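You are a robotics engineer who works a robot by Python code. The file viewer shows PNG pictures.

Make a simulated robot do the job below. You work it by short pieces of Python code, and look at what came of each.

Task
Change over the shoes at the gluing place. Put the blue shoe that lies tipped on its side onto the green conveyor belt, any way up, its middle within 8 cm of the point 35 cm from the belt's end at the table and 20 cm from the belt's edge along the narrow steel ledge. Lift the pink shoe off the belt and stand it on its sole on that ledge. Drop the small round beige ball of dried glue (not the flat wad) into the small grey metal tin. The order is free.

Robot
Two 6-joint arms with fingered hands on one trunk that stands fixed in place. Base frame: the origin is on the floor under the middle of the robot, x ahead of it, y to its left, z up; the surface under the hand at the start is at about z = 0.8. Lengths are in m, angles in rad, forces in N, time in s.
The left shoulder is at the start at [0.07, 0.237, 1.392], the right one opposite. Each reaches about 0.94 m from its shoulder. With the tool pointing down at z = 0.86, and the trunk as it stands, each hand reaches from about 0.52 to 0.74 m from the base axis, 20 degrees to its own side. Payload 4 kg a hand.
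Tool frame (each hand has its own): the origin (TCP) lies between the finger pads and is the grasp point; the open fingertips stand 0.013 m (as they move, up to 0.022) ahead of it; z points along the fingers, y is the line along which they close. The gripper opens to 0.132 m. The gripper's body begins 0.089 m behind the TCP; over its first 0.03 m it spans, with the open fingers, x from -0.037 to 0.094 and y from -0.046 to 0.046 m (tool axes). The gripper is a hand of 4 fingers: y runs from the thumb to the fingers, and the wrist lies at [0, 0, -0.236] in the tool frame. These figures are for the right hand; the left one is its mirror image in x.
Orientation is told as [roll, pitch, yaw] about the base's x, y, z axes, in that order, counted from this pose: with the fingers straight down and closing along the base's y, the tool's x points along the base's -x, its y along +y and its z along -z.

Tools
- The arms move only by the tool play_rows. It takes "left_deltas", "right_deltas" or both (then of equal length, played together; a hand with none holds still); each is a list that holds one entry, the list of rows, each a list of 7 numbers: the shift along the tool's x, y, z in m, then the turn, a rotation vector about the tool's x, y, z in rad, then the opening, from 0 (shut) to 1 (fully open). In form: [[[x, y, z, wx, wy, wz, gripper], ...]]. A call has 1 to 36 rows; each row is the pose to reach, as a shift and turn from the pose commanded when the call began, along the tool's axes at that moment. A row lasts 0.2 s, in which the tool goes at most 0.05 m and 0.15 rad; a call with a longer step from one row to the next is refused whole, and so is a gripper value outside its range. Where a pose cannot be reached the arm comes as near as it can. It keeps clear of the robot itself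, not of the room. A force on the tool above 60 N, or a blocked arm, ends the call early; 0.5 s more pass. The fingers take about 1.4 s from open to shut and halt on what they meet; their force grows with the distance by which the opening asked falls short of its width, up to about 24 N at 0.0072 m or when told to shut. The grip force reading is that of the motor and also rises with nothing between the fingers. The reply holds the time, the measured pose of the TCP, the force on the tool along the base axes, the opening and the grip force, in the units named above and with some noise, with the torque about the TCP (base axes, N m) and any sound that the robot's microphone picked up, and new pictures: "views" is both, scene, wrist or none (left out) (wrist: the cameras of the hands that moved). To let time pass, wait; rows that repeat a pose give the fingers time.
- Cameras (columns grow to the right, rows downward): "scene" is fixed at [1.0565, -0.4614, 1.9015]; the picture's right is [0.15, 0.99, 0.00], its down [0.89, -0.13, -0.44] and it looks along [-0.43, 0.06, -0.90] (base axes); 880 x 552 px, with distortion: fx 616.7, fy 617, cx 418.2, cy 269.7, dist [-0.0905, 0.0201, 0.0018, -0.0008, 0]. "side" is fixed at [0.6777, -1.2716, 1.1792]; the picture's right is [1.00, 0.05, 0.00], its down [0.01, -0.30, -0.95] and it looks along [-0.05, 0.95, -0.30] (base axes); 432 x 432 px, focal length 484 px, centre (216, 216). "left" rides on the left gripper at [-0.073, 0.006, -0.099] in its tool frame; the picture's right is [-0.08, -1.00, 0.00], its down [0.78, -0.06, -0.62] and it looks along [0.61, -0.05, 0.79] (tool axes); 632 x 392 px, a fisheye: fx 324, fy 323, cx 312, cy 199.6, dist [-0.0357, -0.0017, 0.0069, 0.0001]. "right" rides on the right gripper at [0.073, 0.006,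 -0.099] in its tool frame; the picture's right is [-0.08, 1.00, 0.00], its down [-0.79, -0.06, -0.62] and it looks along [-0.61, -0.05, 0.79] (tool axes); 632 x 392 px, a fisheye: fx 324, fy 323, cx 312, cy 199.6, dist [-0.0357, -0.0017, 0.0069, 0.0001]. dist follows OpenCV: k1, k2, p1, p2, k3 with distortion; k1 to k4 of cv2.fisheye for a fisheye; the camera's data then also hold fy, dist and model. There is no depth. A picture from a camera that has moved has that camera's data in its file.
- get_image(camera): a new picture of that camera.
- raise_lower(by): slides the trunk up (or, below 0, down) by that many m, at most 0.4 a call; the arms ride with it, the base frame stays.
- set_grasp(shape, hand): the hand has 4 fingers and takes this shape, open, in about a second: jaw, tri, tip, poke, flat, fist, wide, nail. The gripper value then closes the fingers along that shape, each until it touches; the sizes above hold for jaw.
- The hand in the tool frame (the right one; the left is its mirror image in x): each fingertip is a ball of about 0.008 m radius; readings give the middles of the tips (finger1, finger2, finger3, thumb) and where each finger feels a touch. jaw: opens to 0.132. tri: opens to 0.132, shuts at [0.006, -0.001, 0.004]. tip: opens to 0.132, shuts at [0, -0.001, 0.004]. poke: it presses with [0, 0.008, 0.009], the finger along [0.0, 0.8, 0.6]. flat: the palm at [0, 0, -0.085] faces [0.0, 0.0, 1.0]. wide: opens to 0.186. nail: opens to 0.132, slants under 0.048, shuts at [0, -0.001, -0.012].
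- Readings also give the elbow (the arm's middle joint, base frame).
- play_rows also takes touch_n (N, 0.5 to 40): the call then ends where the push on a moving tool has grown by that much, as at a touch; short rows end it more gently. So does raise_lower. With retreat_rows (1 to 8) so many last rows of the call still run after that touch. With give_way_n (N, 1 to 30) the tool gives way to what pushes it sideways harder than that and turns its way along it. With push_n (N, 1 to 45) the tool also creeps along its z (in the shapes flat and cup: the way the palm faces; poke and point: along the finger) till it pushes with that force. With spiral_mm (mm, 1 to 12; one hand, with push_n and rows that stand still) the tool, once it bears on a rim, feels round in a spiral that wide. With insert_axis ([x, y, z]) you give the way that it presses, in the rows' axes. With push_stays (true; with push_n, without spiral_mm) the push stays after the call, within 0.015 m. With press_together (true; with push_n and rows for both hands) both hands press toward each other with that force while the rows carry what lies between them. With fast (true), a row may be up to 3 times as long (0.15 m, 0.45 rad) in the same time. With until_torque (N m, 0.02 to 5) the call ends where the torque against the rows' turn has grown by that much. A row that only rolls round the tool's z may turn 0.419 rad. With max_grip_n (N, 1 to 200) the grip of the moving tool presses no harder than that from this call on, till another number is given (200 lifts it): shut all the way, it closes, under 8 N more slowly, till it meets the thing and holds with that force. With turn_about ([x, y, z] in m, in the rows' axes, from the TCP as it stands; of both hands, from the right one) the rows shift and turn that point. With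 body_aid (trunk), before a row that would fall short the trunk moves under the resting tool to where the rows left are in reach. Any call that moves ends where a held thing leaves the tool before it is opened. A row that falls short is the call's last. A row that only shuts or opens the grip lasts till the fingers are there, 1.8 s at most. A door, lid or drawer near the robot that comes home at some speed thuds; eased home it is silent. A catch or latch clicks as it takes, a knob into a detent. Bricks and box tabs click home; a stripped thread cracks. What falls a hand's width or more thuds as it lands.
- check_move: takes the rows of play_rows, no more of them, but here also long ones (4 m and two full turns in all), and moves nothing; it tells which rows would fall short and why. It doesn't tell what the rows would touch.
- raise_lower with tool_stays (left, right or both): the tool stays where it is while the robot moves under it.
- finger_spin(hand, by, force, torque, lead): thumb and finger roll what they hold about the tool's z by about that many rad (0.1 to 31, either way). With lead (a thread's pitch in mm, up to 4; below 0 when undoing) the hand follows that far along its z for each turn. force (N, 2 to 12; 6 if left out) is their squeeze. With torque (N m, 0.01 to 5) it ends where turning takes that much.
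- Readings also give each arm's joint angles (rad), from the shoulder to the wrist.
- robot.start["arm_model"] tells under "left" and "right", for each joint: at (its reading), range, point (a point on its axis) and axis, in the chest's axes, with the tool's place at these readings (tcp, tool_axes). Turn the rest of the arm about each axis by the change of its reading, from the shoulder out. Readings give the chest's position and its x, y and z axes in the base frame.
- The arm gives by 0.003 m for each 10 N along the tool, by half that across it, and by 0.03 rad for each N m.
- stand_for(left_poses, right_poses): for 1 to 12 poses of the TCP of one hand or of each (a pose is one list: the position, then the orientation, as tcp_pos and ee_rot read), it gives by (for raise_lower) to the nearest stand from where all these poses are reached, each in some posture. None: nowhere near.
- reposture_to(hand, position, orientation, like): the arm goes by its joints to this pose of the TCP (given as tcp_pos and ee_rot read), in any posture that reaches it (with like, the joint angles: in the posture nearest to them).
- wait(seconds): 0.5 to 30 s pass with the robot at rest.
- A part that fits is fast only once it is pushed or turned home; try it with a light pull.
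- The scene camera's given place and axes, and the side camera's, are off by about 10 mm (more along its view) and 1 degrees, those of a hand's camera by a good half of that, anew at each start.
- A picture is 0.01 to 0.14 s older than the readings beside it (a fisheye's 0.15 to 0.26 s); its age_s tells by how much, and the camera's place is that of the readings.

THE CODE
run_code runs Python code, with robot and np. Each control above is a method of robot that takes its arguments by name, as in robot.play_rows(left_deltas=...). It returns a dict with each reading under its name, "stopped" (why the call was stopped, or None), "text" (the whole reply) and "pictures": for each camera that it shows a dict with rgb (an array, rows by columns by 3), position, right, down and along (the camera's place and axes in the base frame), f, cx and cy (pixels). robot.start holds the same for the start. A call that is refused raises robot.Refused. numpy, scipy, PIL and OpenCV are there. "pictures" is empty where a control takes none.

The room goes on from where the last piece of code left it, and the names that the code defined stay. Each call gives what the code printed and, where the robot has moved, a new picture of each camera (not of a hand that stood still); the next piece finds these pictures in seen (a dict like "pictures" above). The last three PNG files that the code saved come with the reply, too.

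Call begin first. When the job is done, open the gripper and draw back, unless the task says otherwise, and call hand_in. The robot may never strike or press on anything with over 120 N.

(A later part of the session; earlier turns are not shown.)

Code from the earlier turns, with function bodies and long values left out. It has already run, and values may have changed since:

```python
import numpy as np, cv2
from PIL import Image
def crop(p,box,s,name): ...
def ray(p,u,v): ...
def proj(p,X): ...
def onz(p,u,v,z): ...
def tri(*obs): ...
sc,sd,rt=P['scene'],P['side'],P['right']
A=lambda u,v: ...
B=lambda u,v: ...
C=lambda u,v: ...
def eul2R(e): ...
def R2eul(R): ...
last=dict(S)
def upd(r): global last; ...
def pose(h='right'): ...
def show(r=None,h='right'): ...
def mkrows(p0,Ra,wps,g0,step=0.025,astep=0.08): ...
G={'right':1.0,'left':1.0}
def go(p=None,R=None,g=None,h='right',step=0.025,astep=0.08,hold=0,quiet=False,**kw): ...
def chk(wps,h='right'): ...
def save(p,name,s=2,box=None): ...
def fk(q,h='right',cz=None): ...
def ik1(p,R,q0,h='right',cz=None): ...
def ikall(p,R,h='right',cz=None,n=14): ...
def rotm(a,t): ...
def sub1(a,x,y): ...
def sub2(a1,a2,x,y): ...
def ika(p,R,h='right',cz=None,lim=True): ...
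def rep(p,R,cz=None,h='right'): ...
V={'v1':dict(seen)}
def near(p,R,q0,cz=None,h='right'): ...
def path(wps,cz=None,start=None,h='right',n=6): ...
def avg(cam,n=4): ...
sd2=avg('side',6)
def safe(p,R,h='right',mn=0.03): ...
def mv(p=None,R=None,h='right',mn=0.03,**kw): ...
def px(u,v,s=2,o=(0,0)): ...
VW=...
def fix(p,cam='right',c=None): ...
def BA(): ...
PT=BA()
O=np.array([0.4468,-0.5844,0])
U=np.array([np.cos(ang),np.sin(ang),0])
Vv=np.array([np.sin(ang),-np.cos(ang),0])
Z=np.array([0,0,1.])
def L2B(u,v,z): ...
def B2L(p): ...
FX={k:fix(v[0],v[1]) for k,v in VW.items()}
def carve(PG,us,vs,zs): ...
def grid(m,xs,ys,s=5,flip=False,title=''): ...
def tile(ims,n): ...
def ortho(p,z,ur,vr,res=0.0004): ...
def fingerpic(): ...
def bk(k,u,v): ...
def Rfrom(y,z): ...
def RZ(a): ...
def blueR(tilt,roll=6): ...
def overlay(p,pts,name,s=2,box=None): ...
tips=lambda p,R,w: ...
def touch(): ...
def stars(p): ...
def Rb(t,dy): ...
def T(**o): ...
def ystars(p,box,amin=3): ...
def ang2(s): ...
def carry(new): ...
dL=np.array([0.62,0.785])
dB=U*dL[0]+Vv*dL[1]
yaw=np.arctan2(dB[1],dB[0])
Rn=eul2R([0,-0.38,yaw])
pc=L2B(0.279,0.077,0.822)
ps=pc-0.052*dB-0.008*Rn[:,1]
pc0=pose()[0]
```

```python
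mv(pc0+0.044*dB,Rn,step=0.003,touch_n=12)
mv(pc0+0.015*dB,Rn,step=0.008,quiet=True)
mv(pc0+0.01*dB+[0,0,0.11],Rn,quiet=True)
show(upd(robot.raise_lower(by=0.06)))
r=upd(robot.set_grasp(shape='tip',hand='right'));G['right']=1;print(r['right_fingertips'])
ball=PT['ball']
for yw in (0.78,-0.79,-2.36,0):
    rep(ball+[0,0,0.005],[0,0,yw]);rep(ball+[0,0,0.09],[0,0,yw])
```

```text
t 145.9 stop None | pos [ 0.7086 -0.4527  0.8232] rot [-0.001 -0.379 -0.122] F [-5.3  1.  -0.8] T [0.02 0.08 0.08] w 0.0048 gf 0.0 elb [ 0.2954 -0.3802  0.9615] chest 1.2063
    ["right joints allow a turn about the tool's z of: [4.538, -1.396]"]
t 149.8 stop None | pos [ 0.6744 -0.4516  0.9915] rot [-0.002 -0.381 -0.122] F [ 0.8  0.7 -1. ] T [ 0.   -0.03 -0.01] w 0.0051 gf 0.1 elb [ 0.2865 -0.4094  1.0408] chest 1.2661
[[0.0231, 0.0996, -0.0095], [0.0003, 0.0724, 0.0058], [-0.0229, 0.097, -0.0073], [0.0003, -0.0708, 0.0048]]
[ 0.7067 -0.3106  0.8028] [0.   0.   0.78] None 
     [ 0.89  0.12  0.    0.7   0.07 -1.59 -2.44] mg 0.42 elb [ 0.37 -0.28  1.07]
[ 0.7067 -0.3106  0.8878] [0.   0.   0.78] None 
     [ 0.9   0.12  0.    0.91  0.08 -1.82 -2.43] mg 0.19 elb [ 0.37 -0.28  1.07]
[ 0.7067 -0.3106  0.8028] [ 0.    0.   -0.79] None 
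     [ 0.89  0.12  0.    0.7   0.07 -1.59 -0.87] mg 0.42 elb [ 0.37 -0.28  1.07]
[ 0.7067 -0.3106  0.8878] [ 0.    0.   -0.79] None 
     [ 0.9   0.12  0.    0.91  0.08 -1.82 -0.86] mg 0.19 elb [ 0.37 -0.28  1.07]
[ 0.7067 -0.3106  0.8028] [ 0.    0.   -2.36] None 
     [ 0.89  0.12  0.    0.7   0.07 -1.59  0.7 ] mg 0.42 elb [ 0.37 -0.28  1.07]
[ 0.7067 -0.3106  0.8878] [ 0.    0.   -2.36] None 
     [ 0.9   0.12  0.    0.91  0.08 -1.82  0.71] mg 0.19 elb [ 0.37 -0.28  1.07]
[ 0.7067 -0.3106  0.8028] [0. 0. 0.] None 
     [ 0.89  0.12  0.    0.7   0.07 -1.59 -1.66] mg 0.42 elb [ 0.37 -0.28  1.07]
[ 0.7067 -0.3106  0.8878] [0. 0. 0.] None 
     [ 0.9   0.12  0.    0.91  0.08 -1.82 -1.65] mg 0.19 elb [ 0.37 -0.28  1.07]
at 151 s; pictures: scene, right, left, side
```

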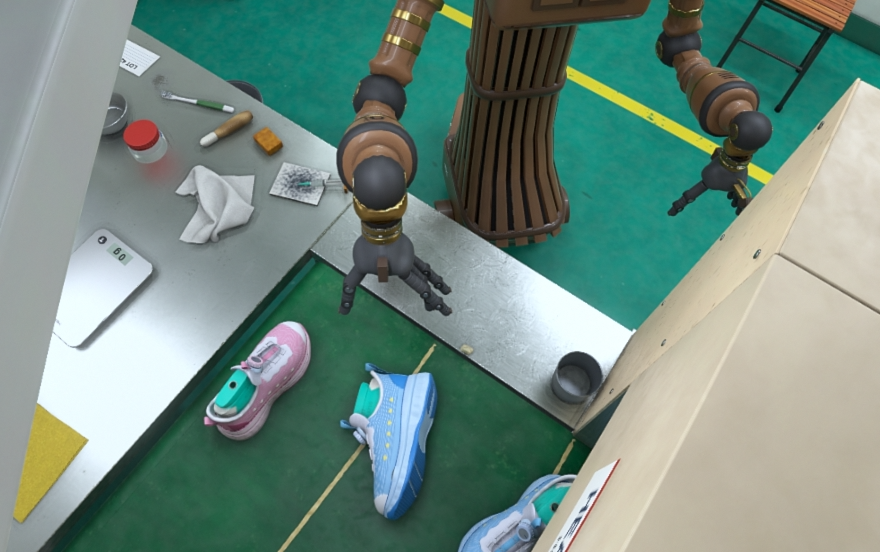

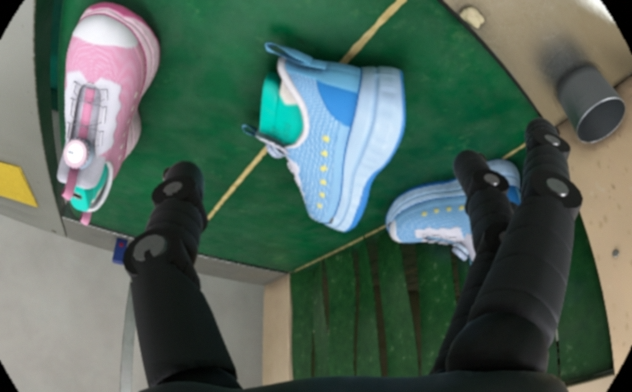

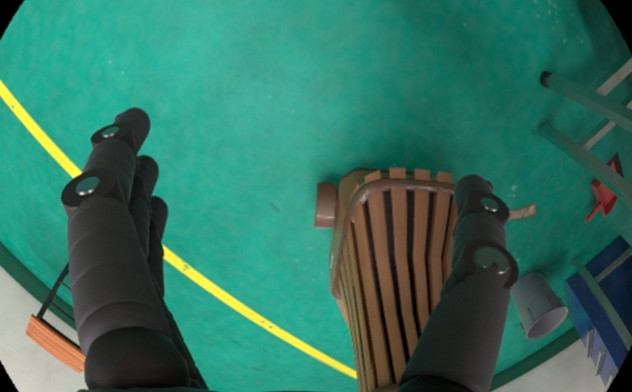

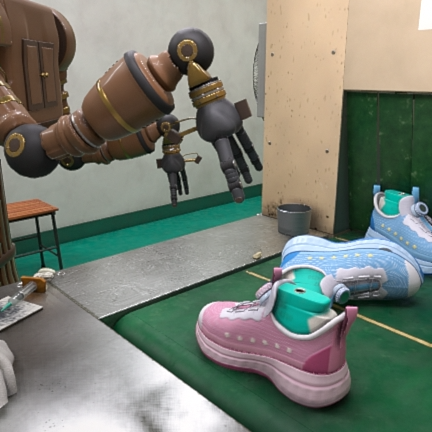

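```python
V['blue2']=dict(seen)
go(g=0.35,hold=2,quiet=True)
def ballcrop(p,s=8,r=40):
    u,v=proj(fix(p),ball)[0];box=(int(u-r),int(v-r),int(u+r),int(v+r))
    return Image.fromarray(p['rgb']).crop(box).resize((2*r*s,2*r*s),Image.BICUBIC),box
mv([0.70,-0.33,0.92],[0,-0.1,-0.79])
mv(ball+[0,0,0.06],[0,0,-0.79]);upd(robot.wait(seconds=.5));V['k0']=avg('right',4)
mv(ball+[0,0,0.06],[0,0,0]);upd(robot.wait(seconds=.5));V['k1']=avg('right',4)
mv(ball+[0,0,0.06],[0,0,0.78]);upd(robot.wait(seconds=.5));V['k2']=avg('right',4)
cs=[ballcrop(V[k],6) for k in ('k0','k1','k2')];print([c[1] for c in cs]);tile([c[0] for c in cs],3).save('a.png')
print(last['right_fingertips'])
```

```text
t 155.8 stop None | pos [ 0.7003 -0.3302  0.921 ] rot [ 0.005 -0.1   -0.791] F [-0.1 -0.7  0.4] T [0.04 0.01 0.02] w 0.0457 gf 0.1 elb [ 0.3573 -0.2878  1.0548] chest 1.2661
    ["right joints allow a turn about the tool's z of: [3.84, -2.094]"]
t 156.7 stop None | pos [ 0.7056 -0.3111  0.8562] rot [-0.005  0.005 -0.791] F [ 0.4  0.6 -0.7] T [0.   0.02 0.01] w 0.0457 gf 0.1 elb [ 0.3647 -0.2787  1.065 ] chest 1.2661
    ["right joints allow a turn about the tool's z of: [3.84, -2.094]"]
t 159.5 stop None | pos [ 0.7076 -0.3105  0.8588] rot [-0.002 -0.002  0.001] F [1.2 0.3 0.7] T [-0.02  0.    0.  ] w 0.0457 gf 0.1 elb [ 0.3647 -0.2787  1.065 ] chest 1.2661
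    ["right joints allow a turn about the tool's z of: [4.538, -1.222]"]
t 162.4 stop None | pos [ 0.7066 -0.3103  0.857 ] rot [ 0.001 -0.001  0.784] F [-0.1  0.3  0.1] T [-0.03  0.   -0.03] w 0.0457 gf 0.1 elb [ 0.3659 -0.2807  1.0649] chest 1.2661
    ["right joints allow a turn about the tool's z of: [5.411, -0.524]"]
[(285, 90, 365, 170), (282, 86, 362, 166), (280, 88, 360, 168)]
[[0.023, 0.1028, -0.0122], [-0.0001, 0.0314, 0.0052], [-0.0234, 0.1028, -0.0117], [0.0003, -0.0322, 0.004]]
at 163 s; pictures: scene, right, side, a.png
```

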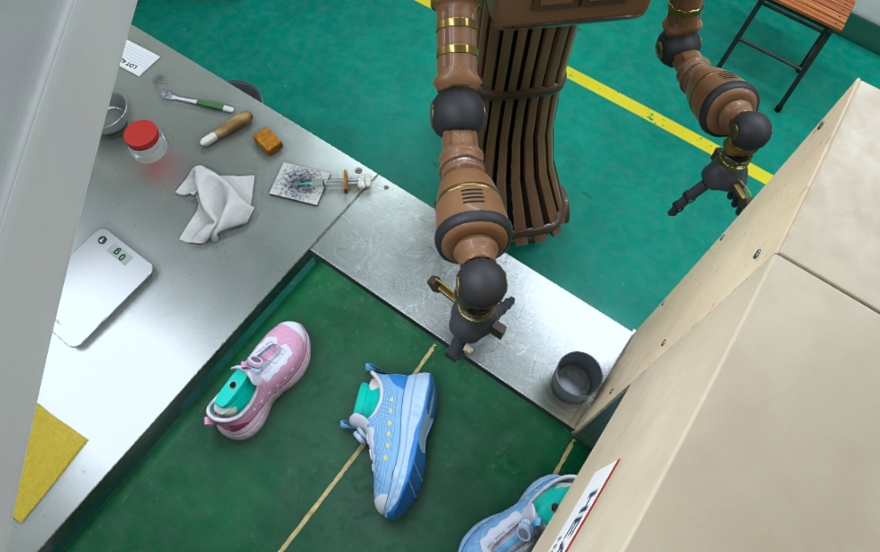

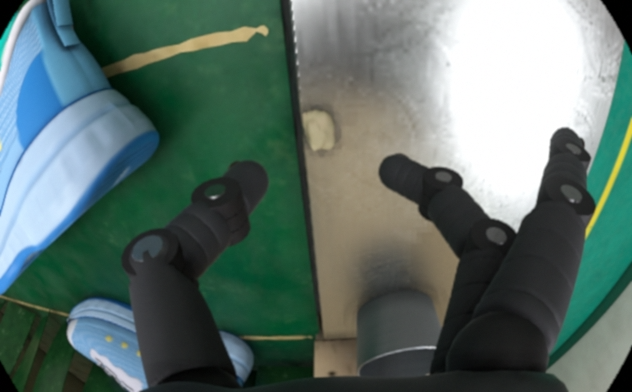

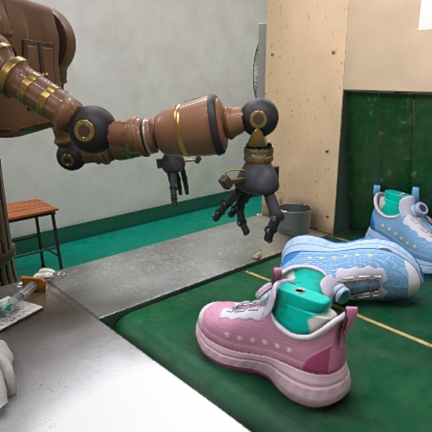

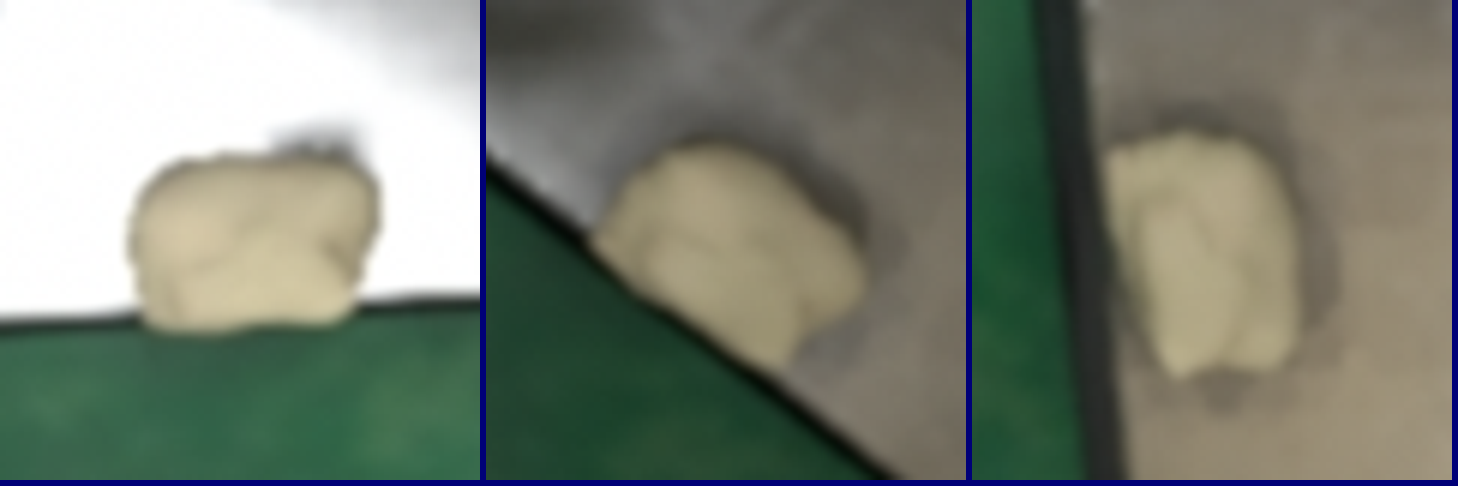

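```python
for k,c in zip(('k0','k1','k2'),cs): VW[k]=(V[k],'right',6,c[1][:2]);FX[k]=fix(V[k])
VW['sdb']=(sd2,'side',20,(235,238));FX['sdb']=FX['sd'];VW['scb']=(sc,'scene',20,(445,330));FX['scb']=FX['sc']
PK=dict(k0=[(130,240),(140,195),(175,165),(230,155),(330,160),(365,172),(381,205),(372,260),(355,305),(335,323),(260,325),(200,335),(150,328),(138,295)],
k1=[(x-486,y) for x,y in [(590,240),(620,190),(670,150),(710,138),(760,155),(810,205),(850,235),(868,275),(855,305),(810,335),(785,368),(760,362),(700,330),(630,290)]],
k2=[(x-972,y) for x,y in [(1105,155),(1140,140),(1190,130),(1245,145),(1280,185),(1300,250),(1300,330),(1285,370),(1240,368),(1180,380),(1160,355),(1135,280),(1112,220)]],
sdb=[(352,370),(380,330),(430,305),(470,278),(510,280),(545,325),(535,370),(480,410),(420,420),(370,405)],
scb=[(305,380),(330,325),(380,288),(440,290),(520,335),(568,385),(555,435),(490,485),(440,480),(380,450),(325,420)])
cen={k:np.mean(cv2.convexHull(np.array(v,np.int32))[:,0],0) for k,v in PK.items()}
for k,v in PK.items():
    M=cv2.moments(np.array(v,np.float32));cen[k]=(M['m10']/M['m00'],M['m01']/M['m00'])
print('hand only',T(**{k:cen[k] for k in ('k0','k1','k2')}));print('all',T(**cen))
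c=T(**{k:cen[k] for k in ('k0','k1','k2')})[0];cB=L2B(*c)
for k,v in PK.items():
    ds=np.array([ray(*bk(k,*x))[1] for x in v]);o,d0=ray(*bk(k,*cen[k]));D=np.linalg.norm(cB-o)
    e1=np.cross(d0,Z);e1/=np.linalg.norm(e1);e2=np.cross(e1,d0)
    print(k,'view dir',B2L(O+d0).round(2),'horiz',np.ptp(ds@e1)*D,'vert',np.ptp(ds@e2)*D)
VW['w4']=(V['t4'],'right',10,(245,140));FX['w4']=FX['t4'];VW['w3']=(V['t3'],'right',10,(145,85));FX['w3']=FX['t3']
print(T(w4=(765,295),w3=(612,365),b1=(497,462)),T(w4=(545,605),w3=(405,550),b2=(253,183)),T(w4=(600,260),w3=(495,297)))
tile([Image.fromarray(V['b1']['rgb']).crop((190,205,270,270)).resize((640,520),Image.BICUBIC),Image.fromarray(V['b2']['rgb']).crop((95,60,175,125)).resize((640,520),Image.BICUBIC)],2).save('a.png')
```

```text
hand only (array([ 0.3782, -0.0119,  0.7959]), [0.0002, 0.0002, 0.0004])
all (array([ 0.3777, -0.0125,  0.7976]), [0.0004, 0.0002, 0.0008, 0.0007, 0.0003])
k0 view dir [ 0.    0.43 -0.9 ] horiz 0.022810189902843336 vert 0.016259936160796153
k1 view dir [ 0.3   0.31 -0.9 ] horiz 0.025197242332936156 vert 0.02154224241633801
k2 view dir [ 0.43  0.02 -0.9 ] horiz 0.017358223393309582 vert 0.022855255385432385
sdb view dir [ 0.68 -0.64 -0.36] horiz 0.020183177365829377 vert 0.01509676173551811
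scb view dir [-0.12 -0.3  -0.95] horiz 0.024187745450939477 vert 0.017335898365238505
(array([-0.022 , -0.157 ,  0.7915]), [0.0013, 0.0014, 0.0003]) (array([-0.0423, -0.1825,  0.799 ]), [0.0009, 0.0006, 0.0004]) (array([-0.0098, -0.1669,  0.8016]), [0.0009, 0.0009])
at 163 s; pictures: a.png
```

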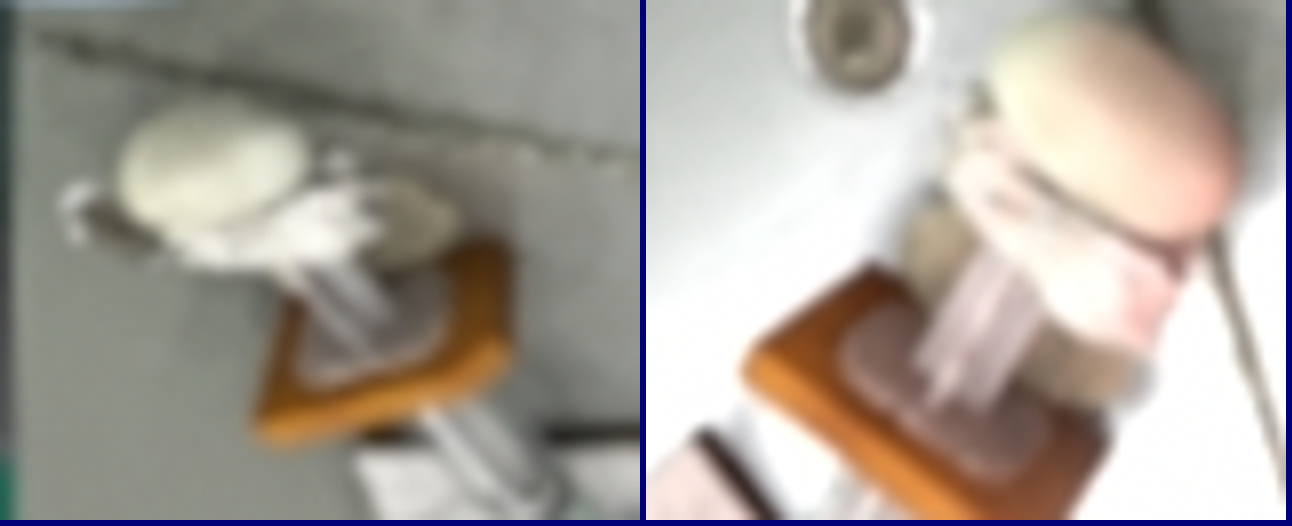

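```python
Rk=eul2R([0,0,0.78+0.03]);pk=L2B(0.378,-0.0125,0.83)
mv(pk,Rk,g=0.27,step=0.008,hold=2)
mv(L2B(0.378,-0.0125,0.814),Rk,step=0.004,hold=2,quiet=True);print(B2L(pose()[0]))
V['k3']=avg('right',2)
mv(L2B(0.378,-0.0125,0.798),Rk,step=0.0012,touch_n=2);touch();print(B2L(pose()[0]),last['right_fingertips'])
save(avg('right',2),'a.png',4,(200,100,450,280))
```

```text
t 164.2 stop None | pos [ 0.7078 -0.3106  0.8306] rot [0.002 0.002 0.81 ] F [ 0.6  0.1 -0.5] T [-0.03  0.02  0.02] w 0.0341 gf 0.0 elb [ 0.3669 -0.2783  1.0668] chest 1.2661
    ["right joints allow a turn about the tool's z of: [5.411, -0.524]"]
[ 0.3772 -0.0143  0.8133]
t 166.8 stop stopped in row 3 (right hand): the force on the tool changed by as much as was asked; the commanded pose now lies on the row's line, as far along as the tool got | pos [ 0.7059 -0.3095  0.8135] rot [0.002 0.001 0.809] F [ 0.1 -0.3  1.1] T [ 0.03  0.03 -0.03] w 0.0337 gf 0.1 elb [ 0.3664 -0.2786  1.0622] chest 1.2661
    ["right joints allow a turn about the tool's z of: [5.411, -0.524]", "stopped in row 3 (right hand): the force on the tool changed by as much as was asked; the commanded pose now lies on the row's line, as far along as the tool got"]
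touch  [-, [0.0001, 0.0254, 0.0157], -, -] | meanF [-0.05, 0.23, 0.13]
[ 0.3775 -0.0141  0.8135] [[0.0235, 0.0977, -0.0084], [0.0002, 0.0248, 0.0058], [-0.0226, 0.0993, -0.0098], [-0.0004, -0.0272, 0.0036]]
at 167 s; pictures: scene, right, side, a.png
```

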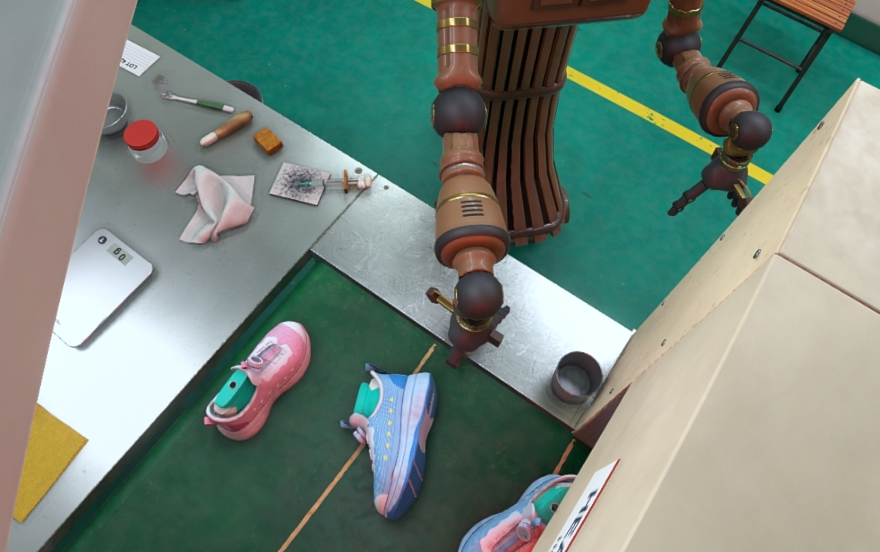

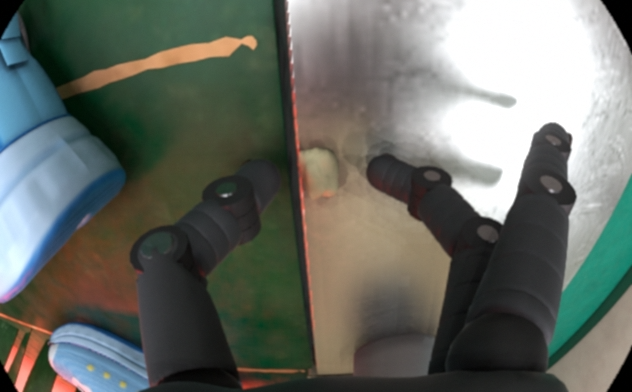

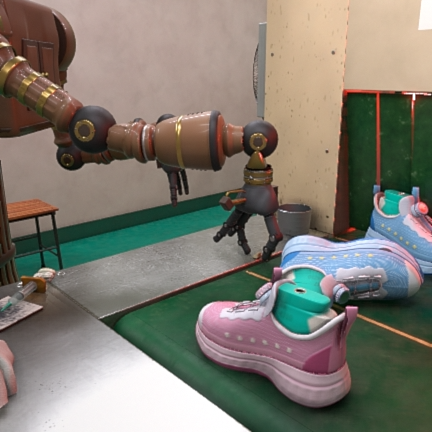

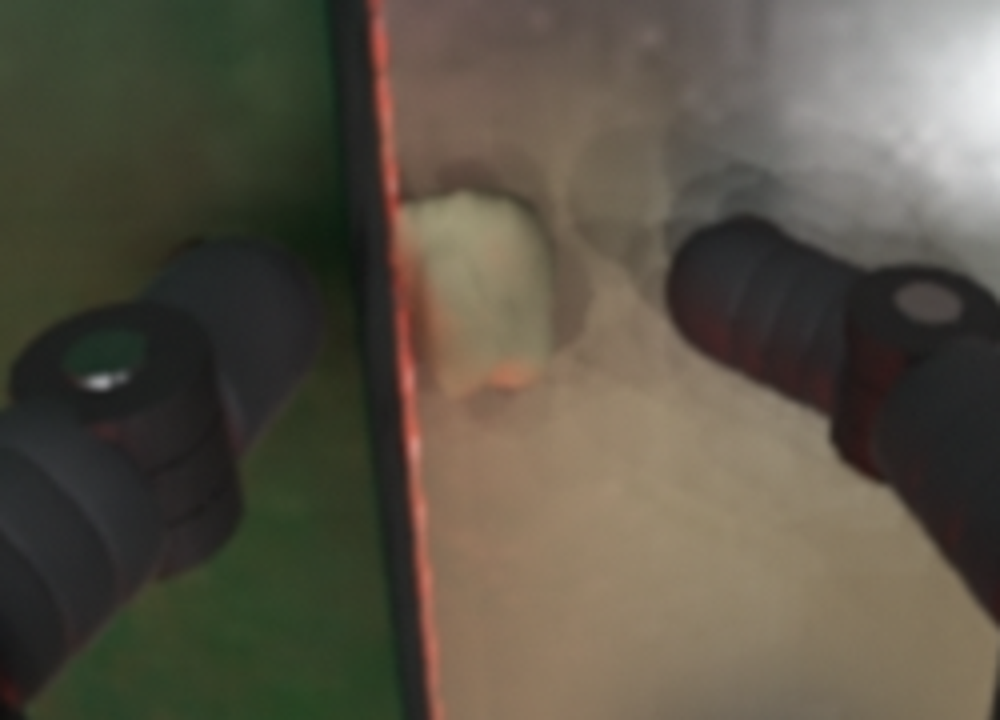

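```python
p,R=pose()
d=R.T@(np.array([0,0,0.0006])+0.001*Vv)
show(upd(robot.play_rows(right_deltas=[[[*map(float,d),0,0,0,0.27]]*2])));touch()
r=upd(robot.play_rows(right_deltas=[[[0,0,0,0,0,0,0.0]]*4],max_grip_n=6));G['right']=0;show(r);touch();print(r['right_fingertips'])
save(avg('right',2),'a.png',4,(200,100,450,280))
```

```text
t 167.3 stop None | pos [ 0.707  -0.3114  0.8151] rot [0.001 0.002 0.808] F [0.1 0.1 0.8] T [ 0.   -0.02 -0.02] w 0.0338 gf 0.2 elb [ 0.3662 -0.28    1.0655] chest 1.2661
    ["right joints allow a turn about the tool's z of: [5.411, -0.524]"]
touch  [-, [-0.0005, 0.0262, 0.0148], -, -] | meanF [-0.05, 0.23, 0.13]
t 170.0 stop None | pos [ 0.7074 -0.3113  0.8154] rot [0.001 0.002 0.808] F [-0.1  0.2  1.7] T [-0.01  0.01  0.01] w 0.0062 gf 5.2 elb [ 0.3645 -0.2786  1.0668] chest 1.2661
    ["right joints allow a turn about the tool's z of: [5.411, -0.524]"]
touch  [-, [0.0004, 0.0077, 0.009], -, [-0.0001, -0.0046, 0.0068]] | meanF [0.12, -0.07, 1.18]
[[0.0226, 0.0843, 0.0009], [0.0002, 0.0127, 0.005], [-0.0234, 0.0921, -0.0036], [0.0004, -0.0115, 0.0051]]
at 170 s; pictures: scene, right, side, a.png
```

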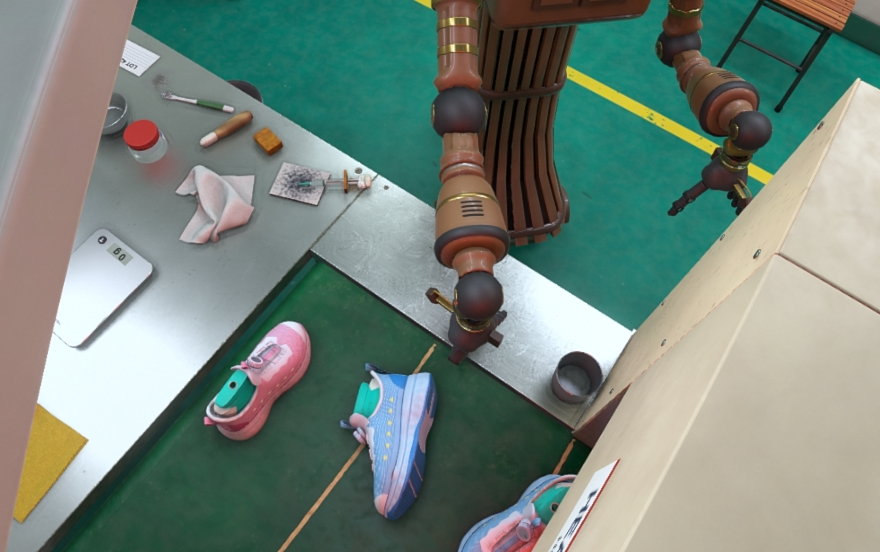

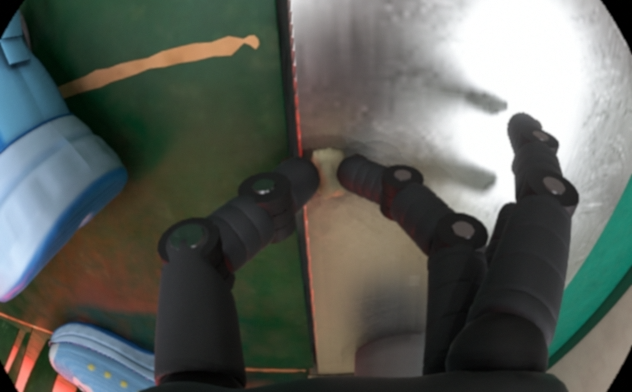

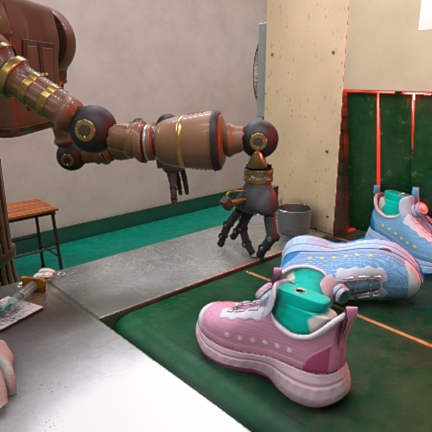

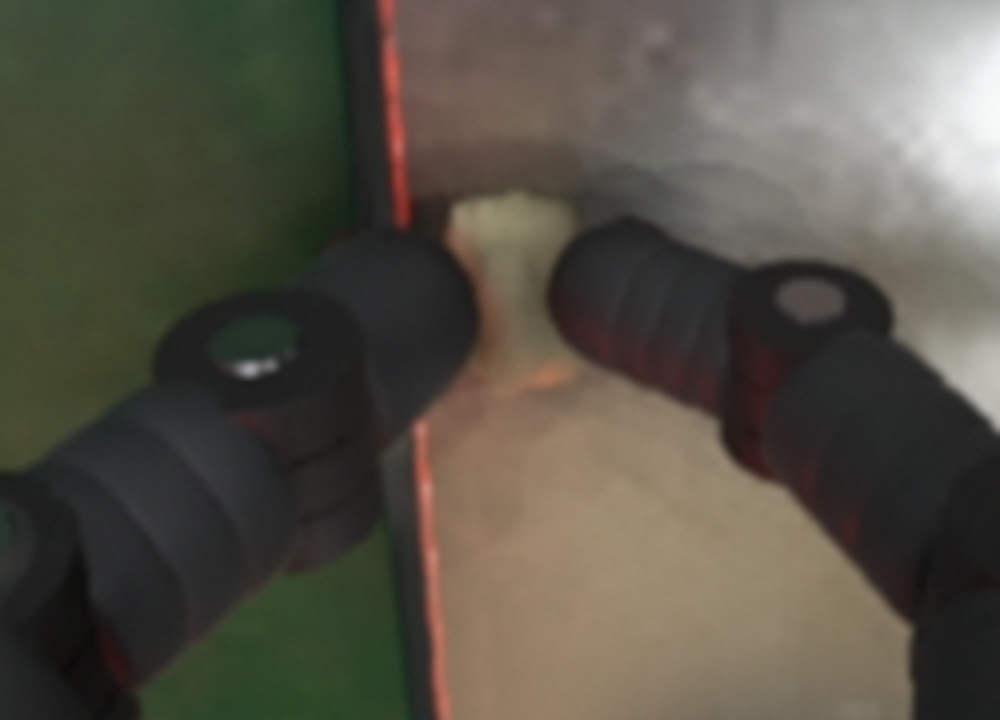

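```python
p,R=pose()
mv(p-0.05*Vv,R,step=0.004,hold=2);touch();print(last['right_fingertips'])
a=avg('right',1)
p,R=pose()
mv(p+[0,0,0.008],R,step=0.001,hold=2);touch();print(last['right_fingertips'])
b=avg('right',2)
tile([Image.fromarray(x['rgb']).crop((250,120,400,240)).resize((750,600),Image.BICUBIC) for x in (a,b)],2).save('a.png')
```

```text
t 173.1 stop None | pos [ 0.6726 -0.2755  0.8149] rot [-0.002  0.001  0.808] F [ 2.1 -1.6  2.5] T [-0.01 -0.03 -0.01] w 0.0066 gf 4.7 elb [ 0.3318 -0.2598  1.0208] chest 1.2661
    ["right joints allow a turn about the tool's z of: [5.411, -0.524]"]
touch  [-, [0.0008, 0.0068, 0.0077], -, [-0.0003, -0.0053, 0.007]] | meanF [1.79, -1.96, 2.45]
[[0.0226, 0.0843, 0.0009], [0.0006, 0.0122, 0.0048], [-0.0234, 0.0921, -0.0036], [0.0004, -0.0115, 0.0051]]
t 175.8 stop None | pos [ 0.6717 -0.276   0.8217] rot [0.    0.003 0.808] F [-0.4 -0.8  0.9] T [0.03 0.01 0.04] w 0.0034 gf 4.7 elb [ 0.332  -0.2644  1.0207] chest 1.2661
    ["right joints allow a turn about the tool's z of: [5.411, -0.524]"]
touch None | meanF [0.26, -0.24, 0.53]
[[0.0228, 0.0981, -0.0081], [0.0001, 0.0066, 0.0034], [-0.0232, 0.0968, -0.0078], [0.0001, -0.0076, 0.0021]]
at 176 s; pictures: scene, right, side, a.png
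```

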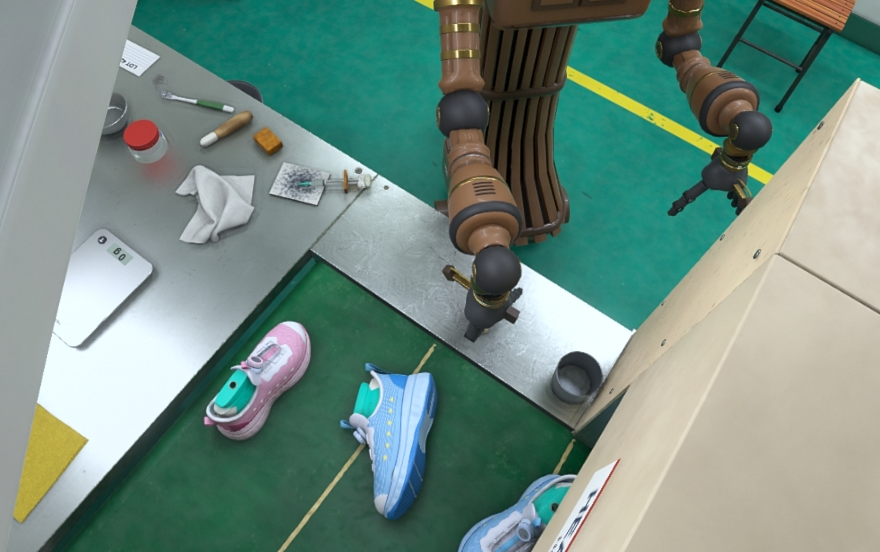

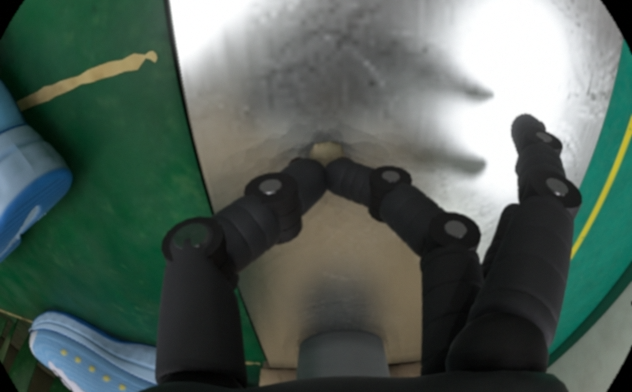

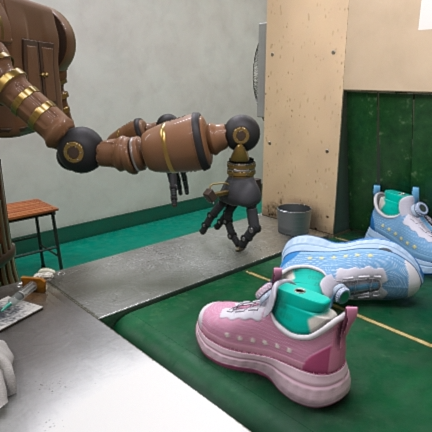

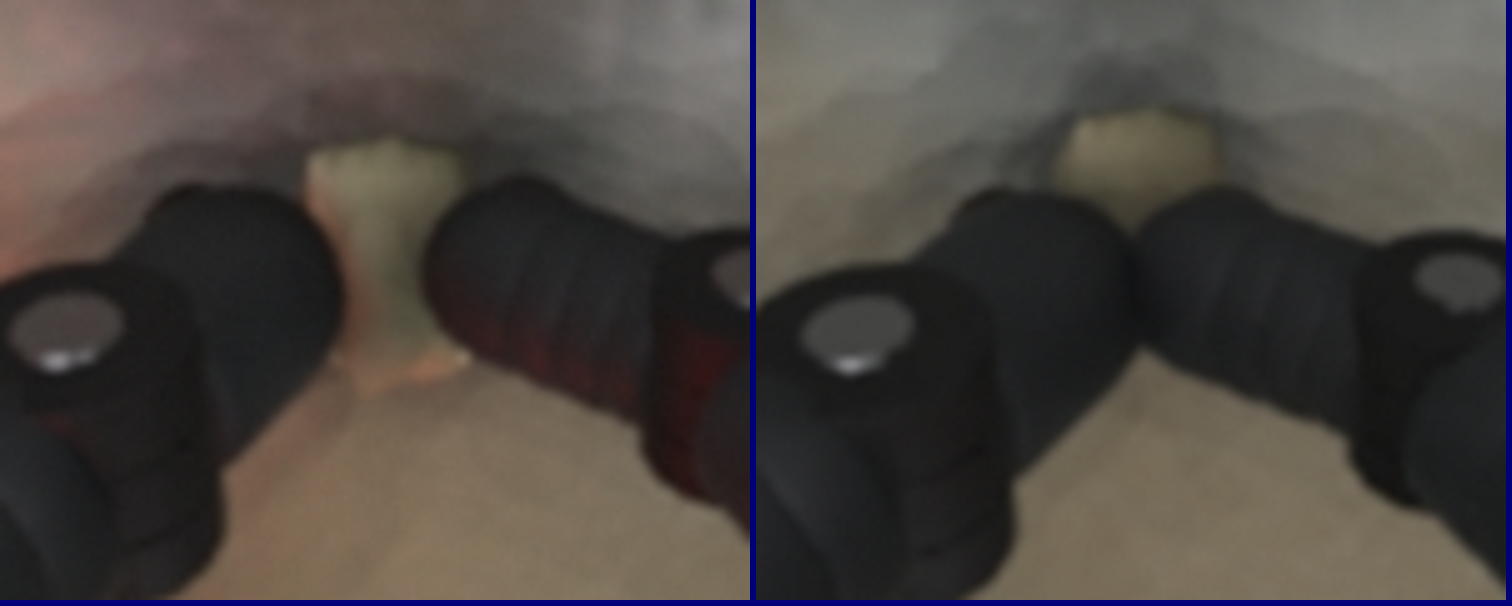

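```python
p,R=pose()
mv(p+[0,0,0.05],R,step=0.01,quiet=True);go(g=0.6,hold=2,quiet=True)
upd(robot.wait(seconds=.5));V['k4']=avg('right',3)
mv(p+[0,0,0.10],eul2R([0,-0.2,0.4]),quiet=True)
show(upd(robot.raise_lower(by=0.18)))
r=upd(robot.set_grasp(shape='jaw',hand='right'));G['right']=1
wad=L2B(-0.026,-0.17,0.803);print(wad)
path([([0.45,-0.42,0.98],[0,-0.2,0]),([0.33,-0.46,0.90],[0,-0.3,0]),([0.30,-0.47,0.87],[0,-0.6,0]),([0.29,-0.47,0.865],[0,-0.8,0])])
```

```text
t 183.2 stop None | pos [ 0.6731 -0.2734  1.102 ] rot [-0.002 -0.203  0.4  ] F [ 0.4 -0.2 -0.9] T [ 0.01 -0.03  0.  ] w 0.0783 gf 0.0 elb [ 0.3153 -0.2816  1.1869] chest 1.4458
[ 0.309  -0.4815  0.803 ]
[ 0.45 -0.42  0.98] [ 0.  -0.2  0. ] margins [0.08 0.1  0.15 0.23 0.34 0.49] q [-0.13  0.77  0.    1.95  0.72 -1.51 -1.31] elb [ 0.07 -0.49  1.19]
[ 0.33 -0.46  0.9 ] [ 0.  -0.3  0. ] margins [0.54 0.53 0.51 0.51 0.5  0.41] q [-0.74  1.12  0.    1.99  0.69 -0.8  -1.03] elb [-0.01 -0.56  1.31]
[ 0.3  -0.47  0.87] [ 0.  -0.6  0. ] margins [0.36 0.31 0.27 0.25 0.23 0.21] q [-0.94  1.01  0.    1.91  0.08 -0.35 -0.64] elb [-0.07 -0.54  1.31]
[ 0.29  -0.47   0.865] [ 0.  -0.8  0. ] margins [0.2  0.2  0.19 0.19 0.19 0.19] q [-0.96  0.87  0.    1.82 -0.88 -0.19  0.16] elb [-0.1  -0.51  1.29]
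at 184 s; pictures: scene, right, left, side
```

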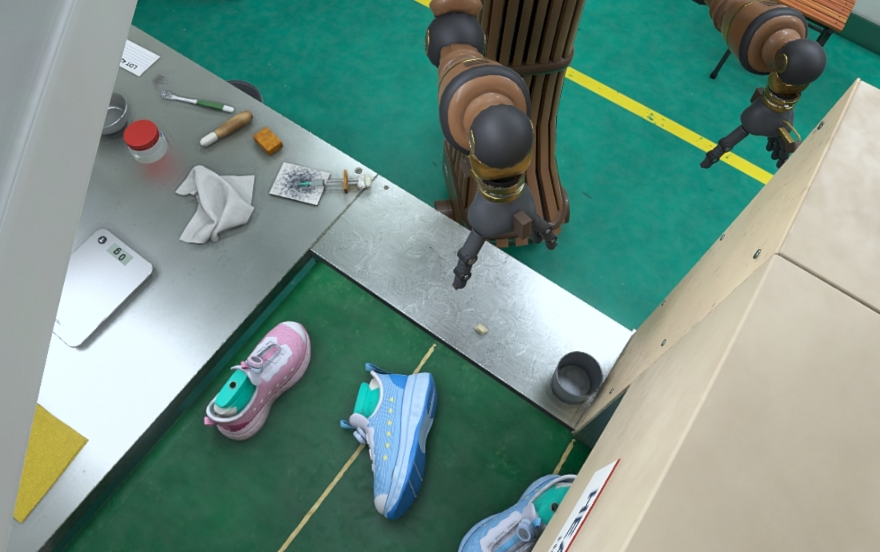

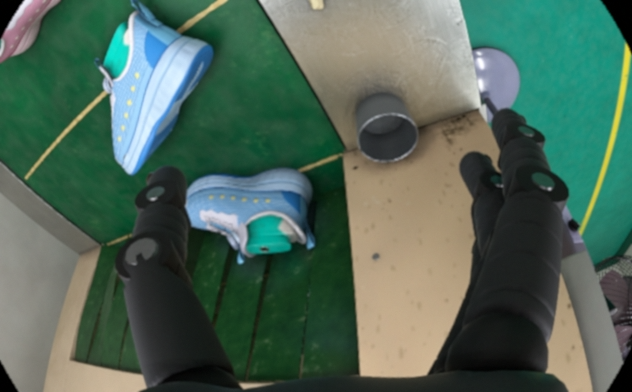

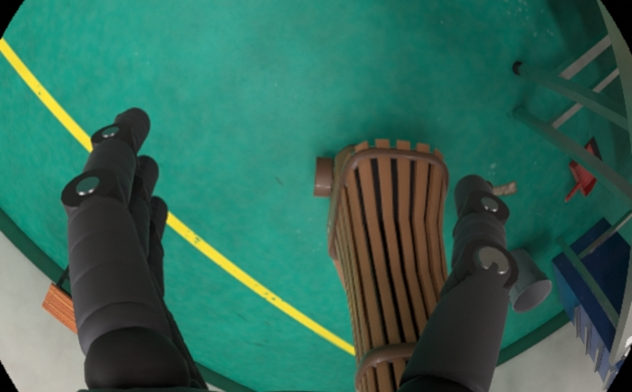

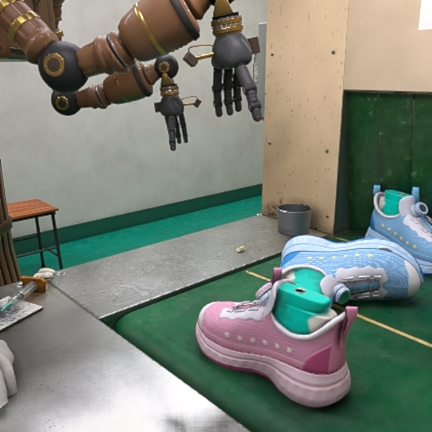

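```python
mv([0.45,-0.42,0.98],[0,-0.2,0],quiet=True)
mv([0.33,-0.46,0.92],[0,-0.3,0],quiet=True)
mv([0.295,-0.475,0.875],[0,-0.55,0],step=0.01,astep=0.04,touch_n=4);upd(robot.wait(seconds=.5))
V['w0']=avg('right',6);u,v=proj(fix(V['w0']),wad)[0];print(u,v)
save(V['w0'],'a.png',8,(int(u-70),max(0,int(v-55)),int(u+70),int(v+55)))
```

```text
t 191.6 stop None | pos [ 0.2938 -0.4728  0.8757] rot [ 0.001 -0.548 -0.005] F [-0.4 -0.3  0.3] T [0.03 0.02 0.01] w 0.1313 gf 0.0 elb [-0.0472 -0.5544  1.3273] chest 1.4459
    ["right joints allow a turn about the tool's z of: [3.491, -2.443]"]
303.92845192426086 82.29650097787957
at 192 s; pictures: scene, right, side, a.png
```

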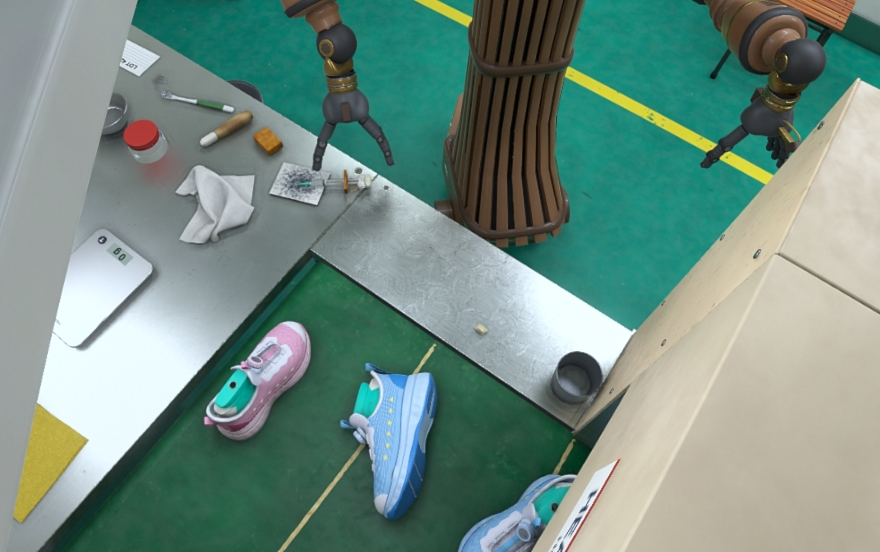

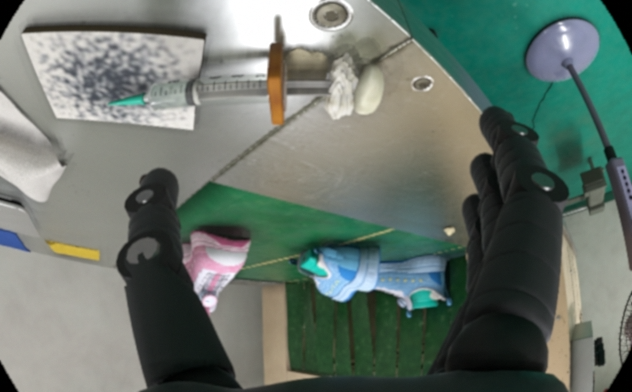

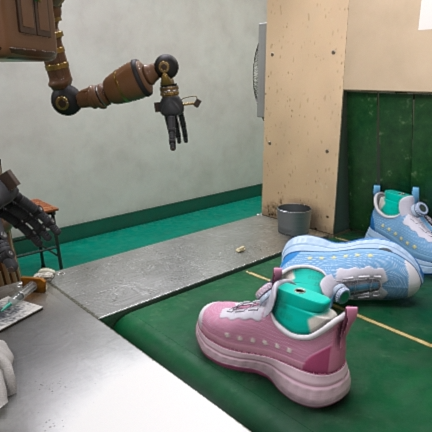

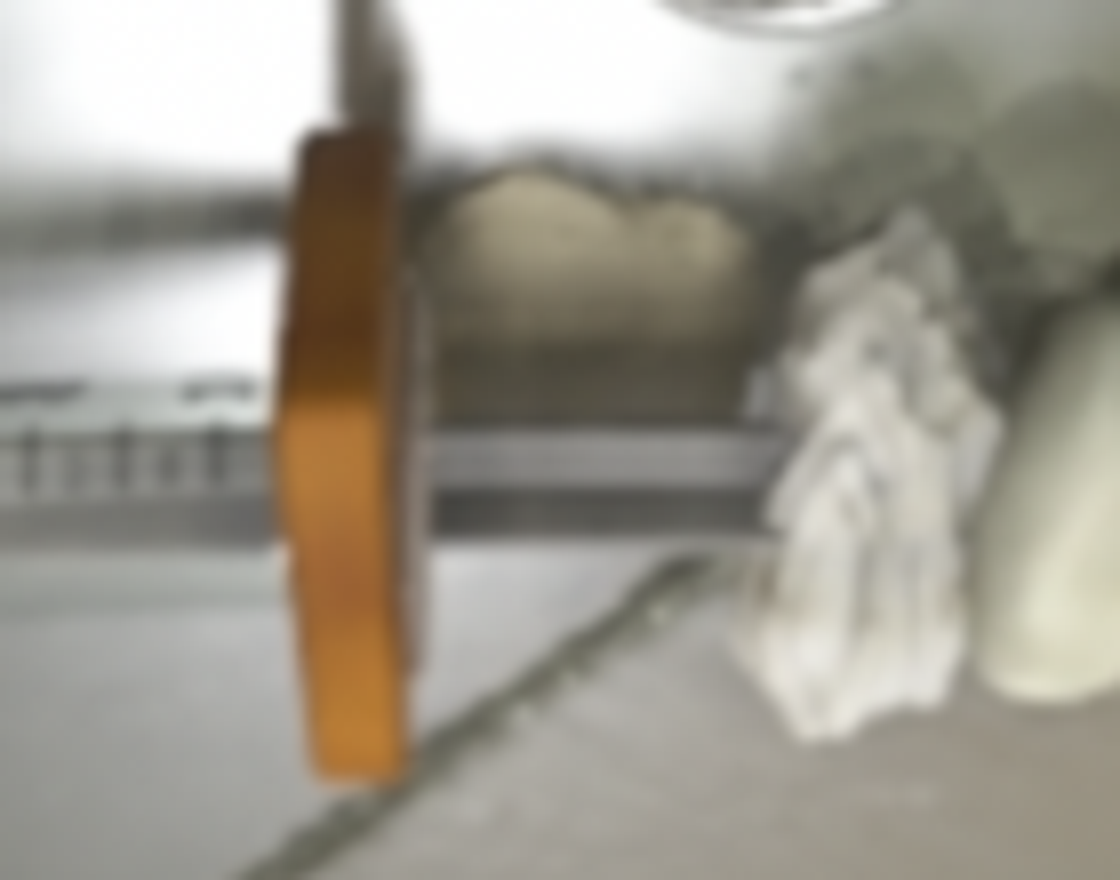

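```python
mv([0.33,-0.46,0.93],[0,-0.3,0],quiet=True)
mv([0.48,-0.40,0.98],[0,-0.2,0.2],quiet=True)
mv([0.66,-0.28,1.05],[0,-0.25,0.6],quiet=True)
V['tin0']=avg('right',2)
show(upd(robot.raise_lower(by=-0.17)))
r=upd(robot.set_grasp(shape='nail',hand='right'));G['right']=1
go(g=0.22,hold=3,max_grip_n=5);print(last['right_fingertips'])
ball=L2B(0.378,-0.063,0.804)
mv(ball+[0,0,0.06],[0,0,0.0]);upd(robot.wait(seconds=.5));V['m0']=avg('right',3)
mv(ball+[0,0,0.06],[0,0,0.8]);upd(robot.wait(seconds=.5));V['m1']=avg('right',3)
cs=[ballcrop(V[k],6) for k in ('m0','m1')];print([c[1] for c in cs]);tile([c[0] for c in cs],2).save('a.png')
save(V['tin0'],'b.png',2)
```

```text
t 201.1 stop None | pos [ 0.6609 -0.2803  0.879 ] rot [ 0.    -0.249  0.601] F [-0.9  0.2  0.3] T [ 0.01  0.01 -0.01] w 0.1313 gf 0.1 elb [ 0.2871 -0.3009  0.9977] chest 1.2772
t 204.7 stop None | pos [ 0.6609 -0.2803  0.8787] rot [-0.001 -0.249  0.599] F [ 0.1 -0.5  0.5] T [-0.01  0.   -0.03] w 0.0309 gf 0.1 elb [ 0.2871 -0.3009  0.9977] chest 1.2771
    ["right joints allow a turn about the tool's z of: [5.061, -0.698]"]
[[0.023, 0.1032, -0.0112], [-0.0002, 0.0222, -0.0103], [-0.0232, 0.1027, -0.0129], [-0.0003, -0.0249, -0.0135]]
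t 207.0 stop None | pos [ 0.671  -0.2746  0.8662] rot [-0.003  0.001 -0.001] F [ 0.5 -0.1 -0.4] T [0.02 0.   0.  ] w 0.0309 gf 0.0 elb [ 0.3338 -0.2624  1.0351] chest 1.2771
    ["right joints allow a turn about the tool's z of: [4.538, -1.396]"]
t 209.9 stop None | pos [ 0.6718 -0.2746  0.8628] rot [0.001 0.001 0.801] F [ 0.4 -1.  -0.5] T [0.01 0.01 0.  ] w 0.0309 gf 0.0 elb [ 0.3384 -0.2621  1.0364] chest 1.2771
    ["right joints allow a turn about the tool's z of: [5.411, -0.524]"]
[(283, 89, 363, 169), (282, 90, 362, 170)]
at 210 s; pictures: scene, right, left, side, a.png, b.png
```

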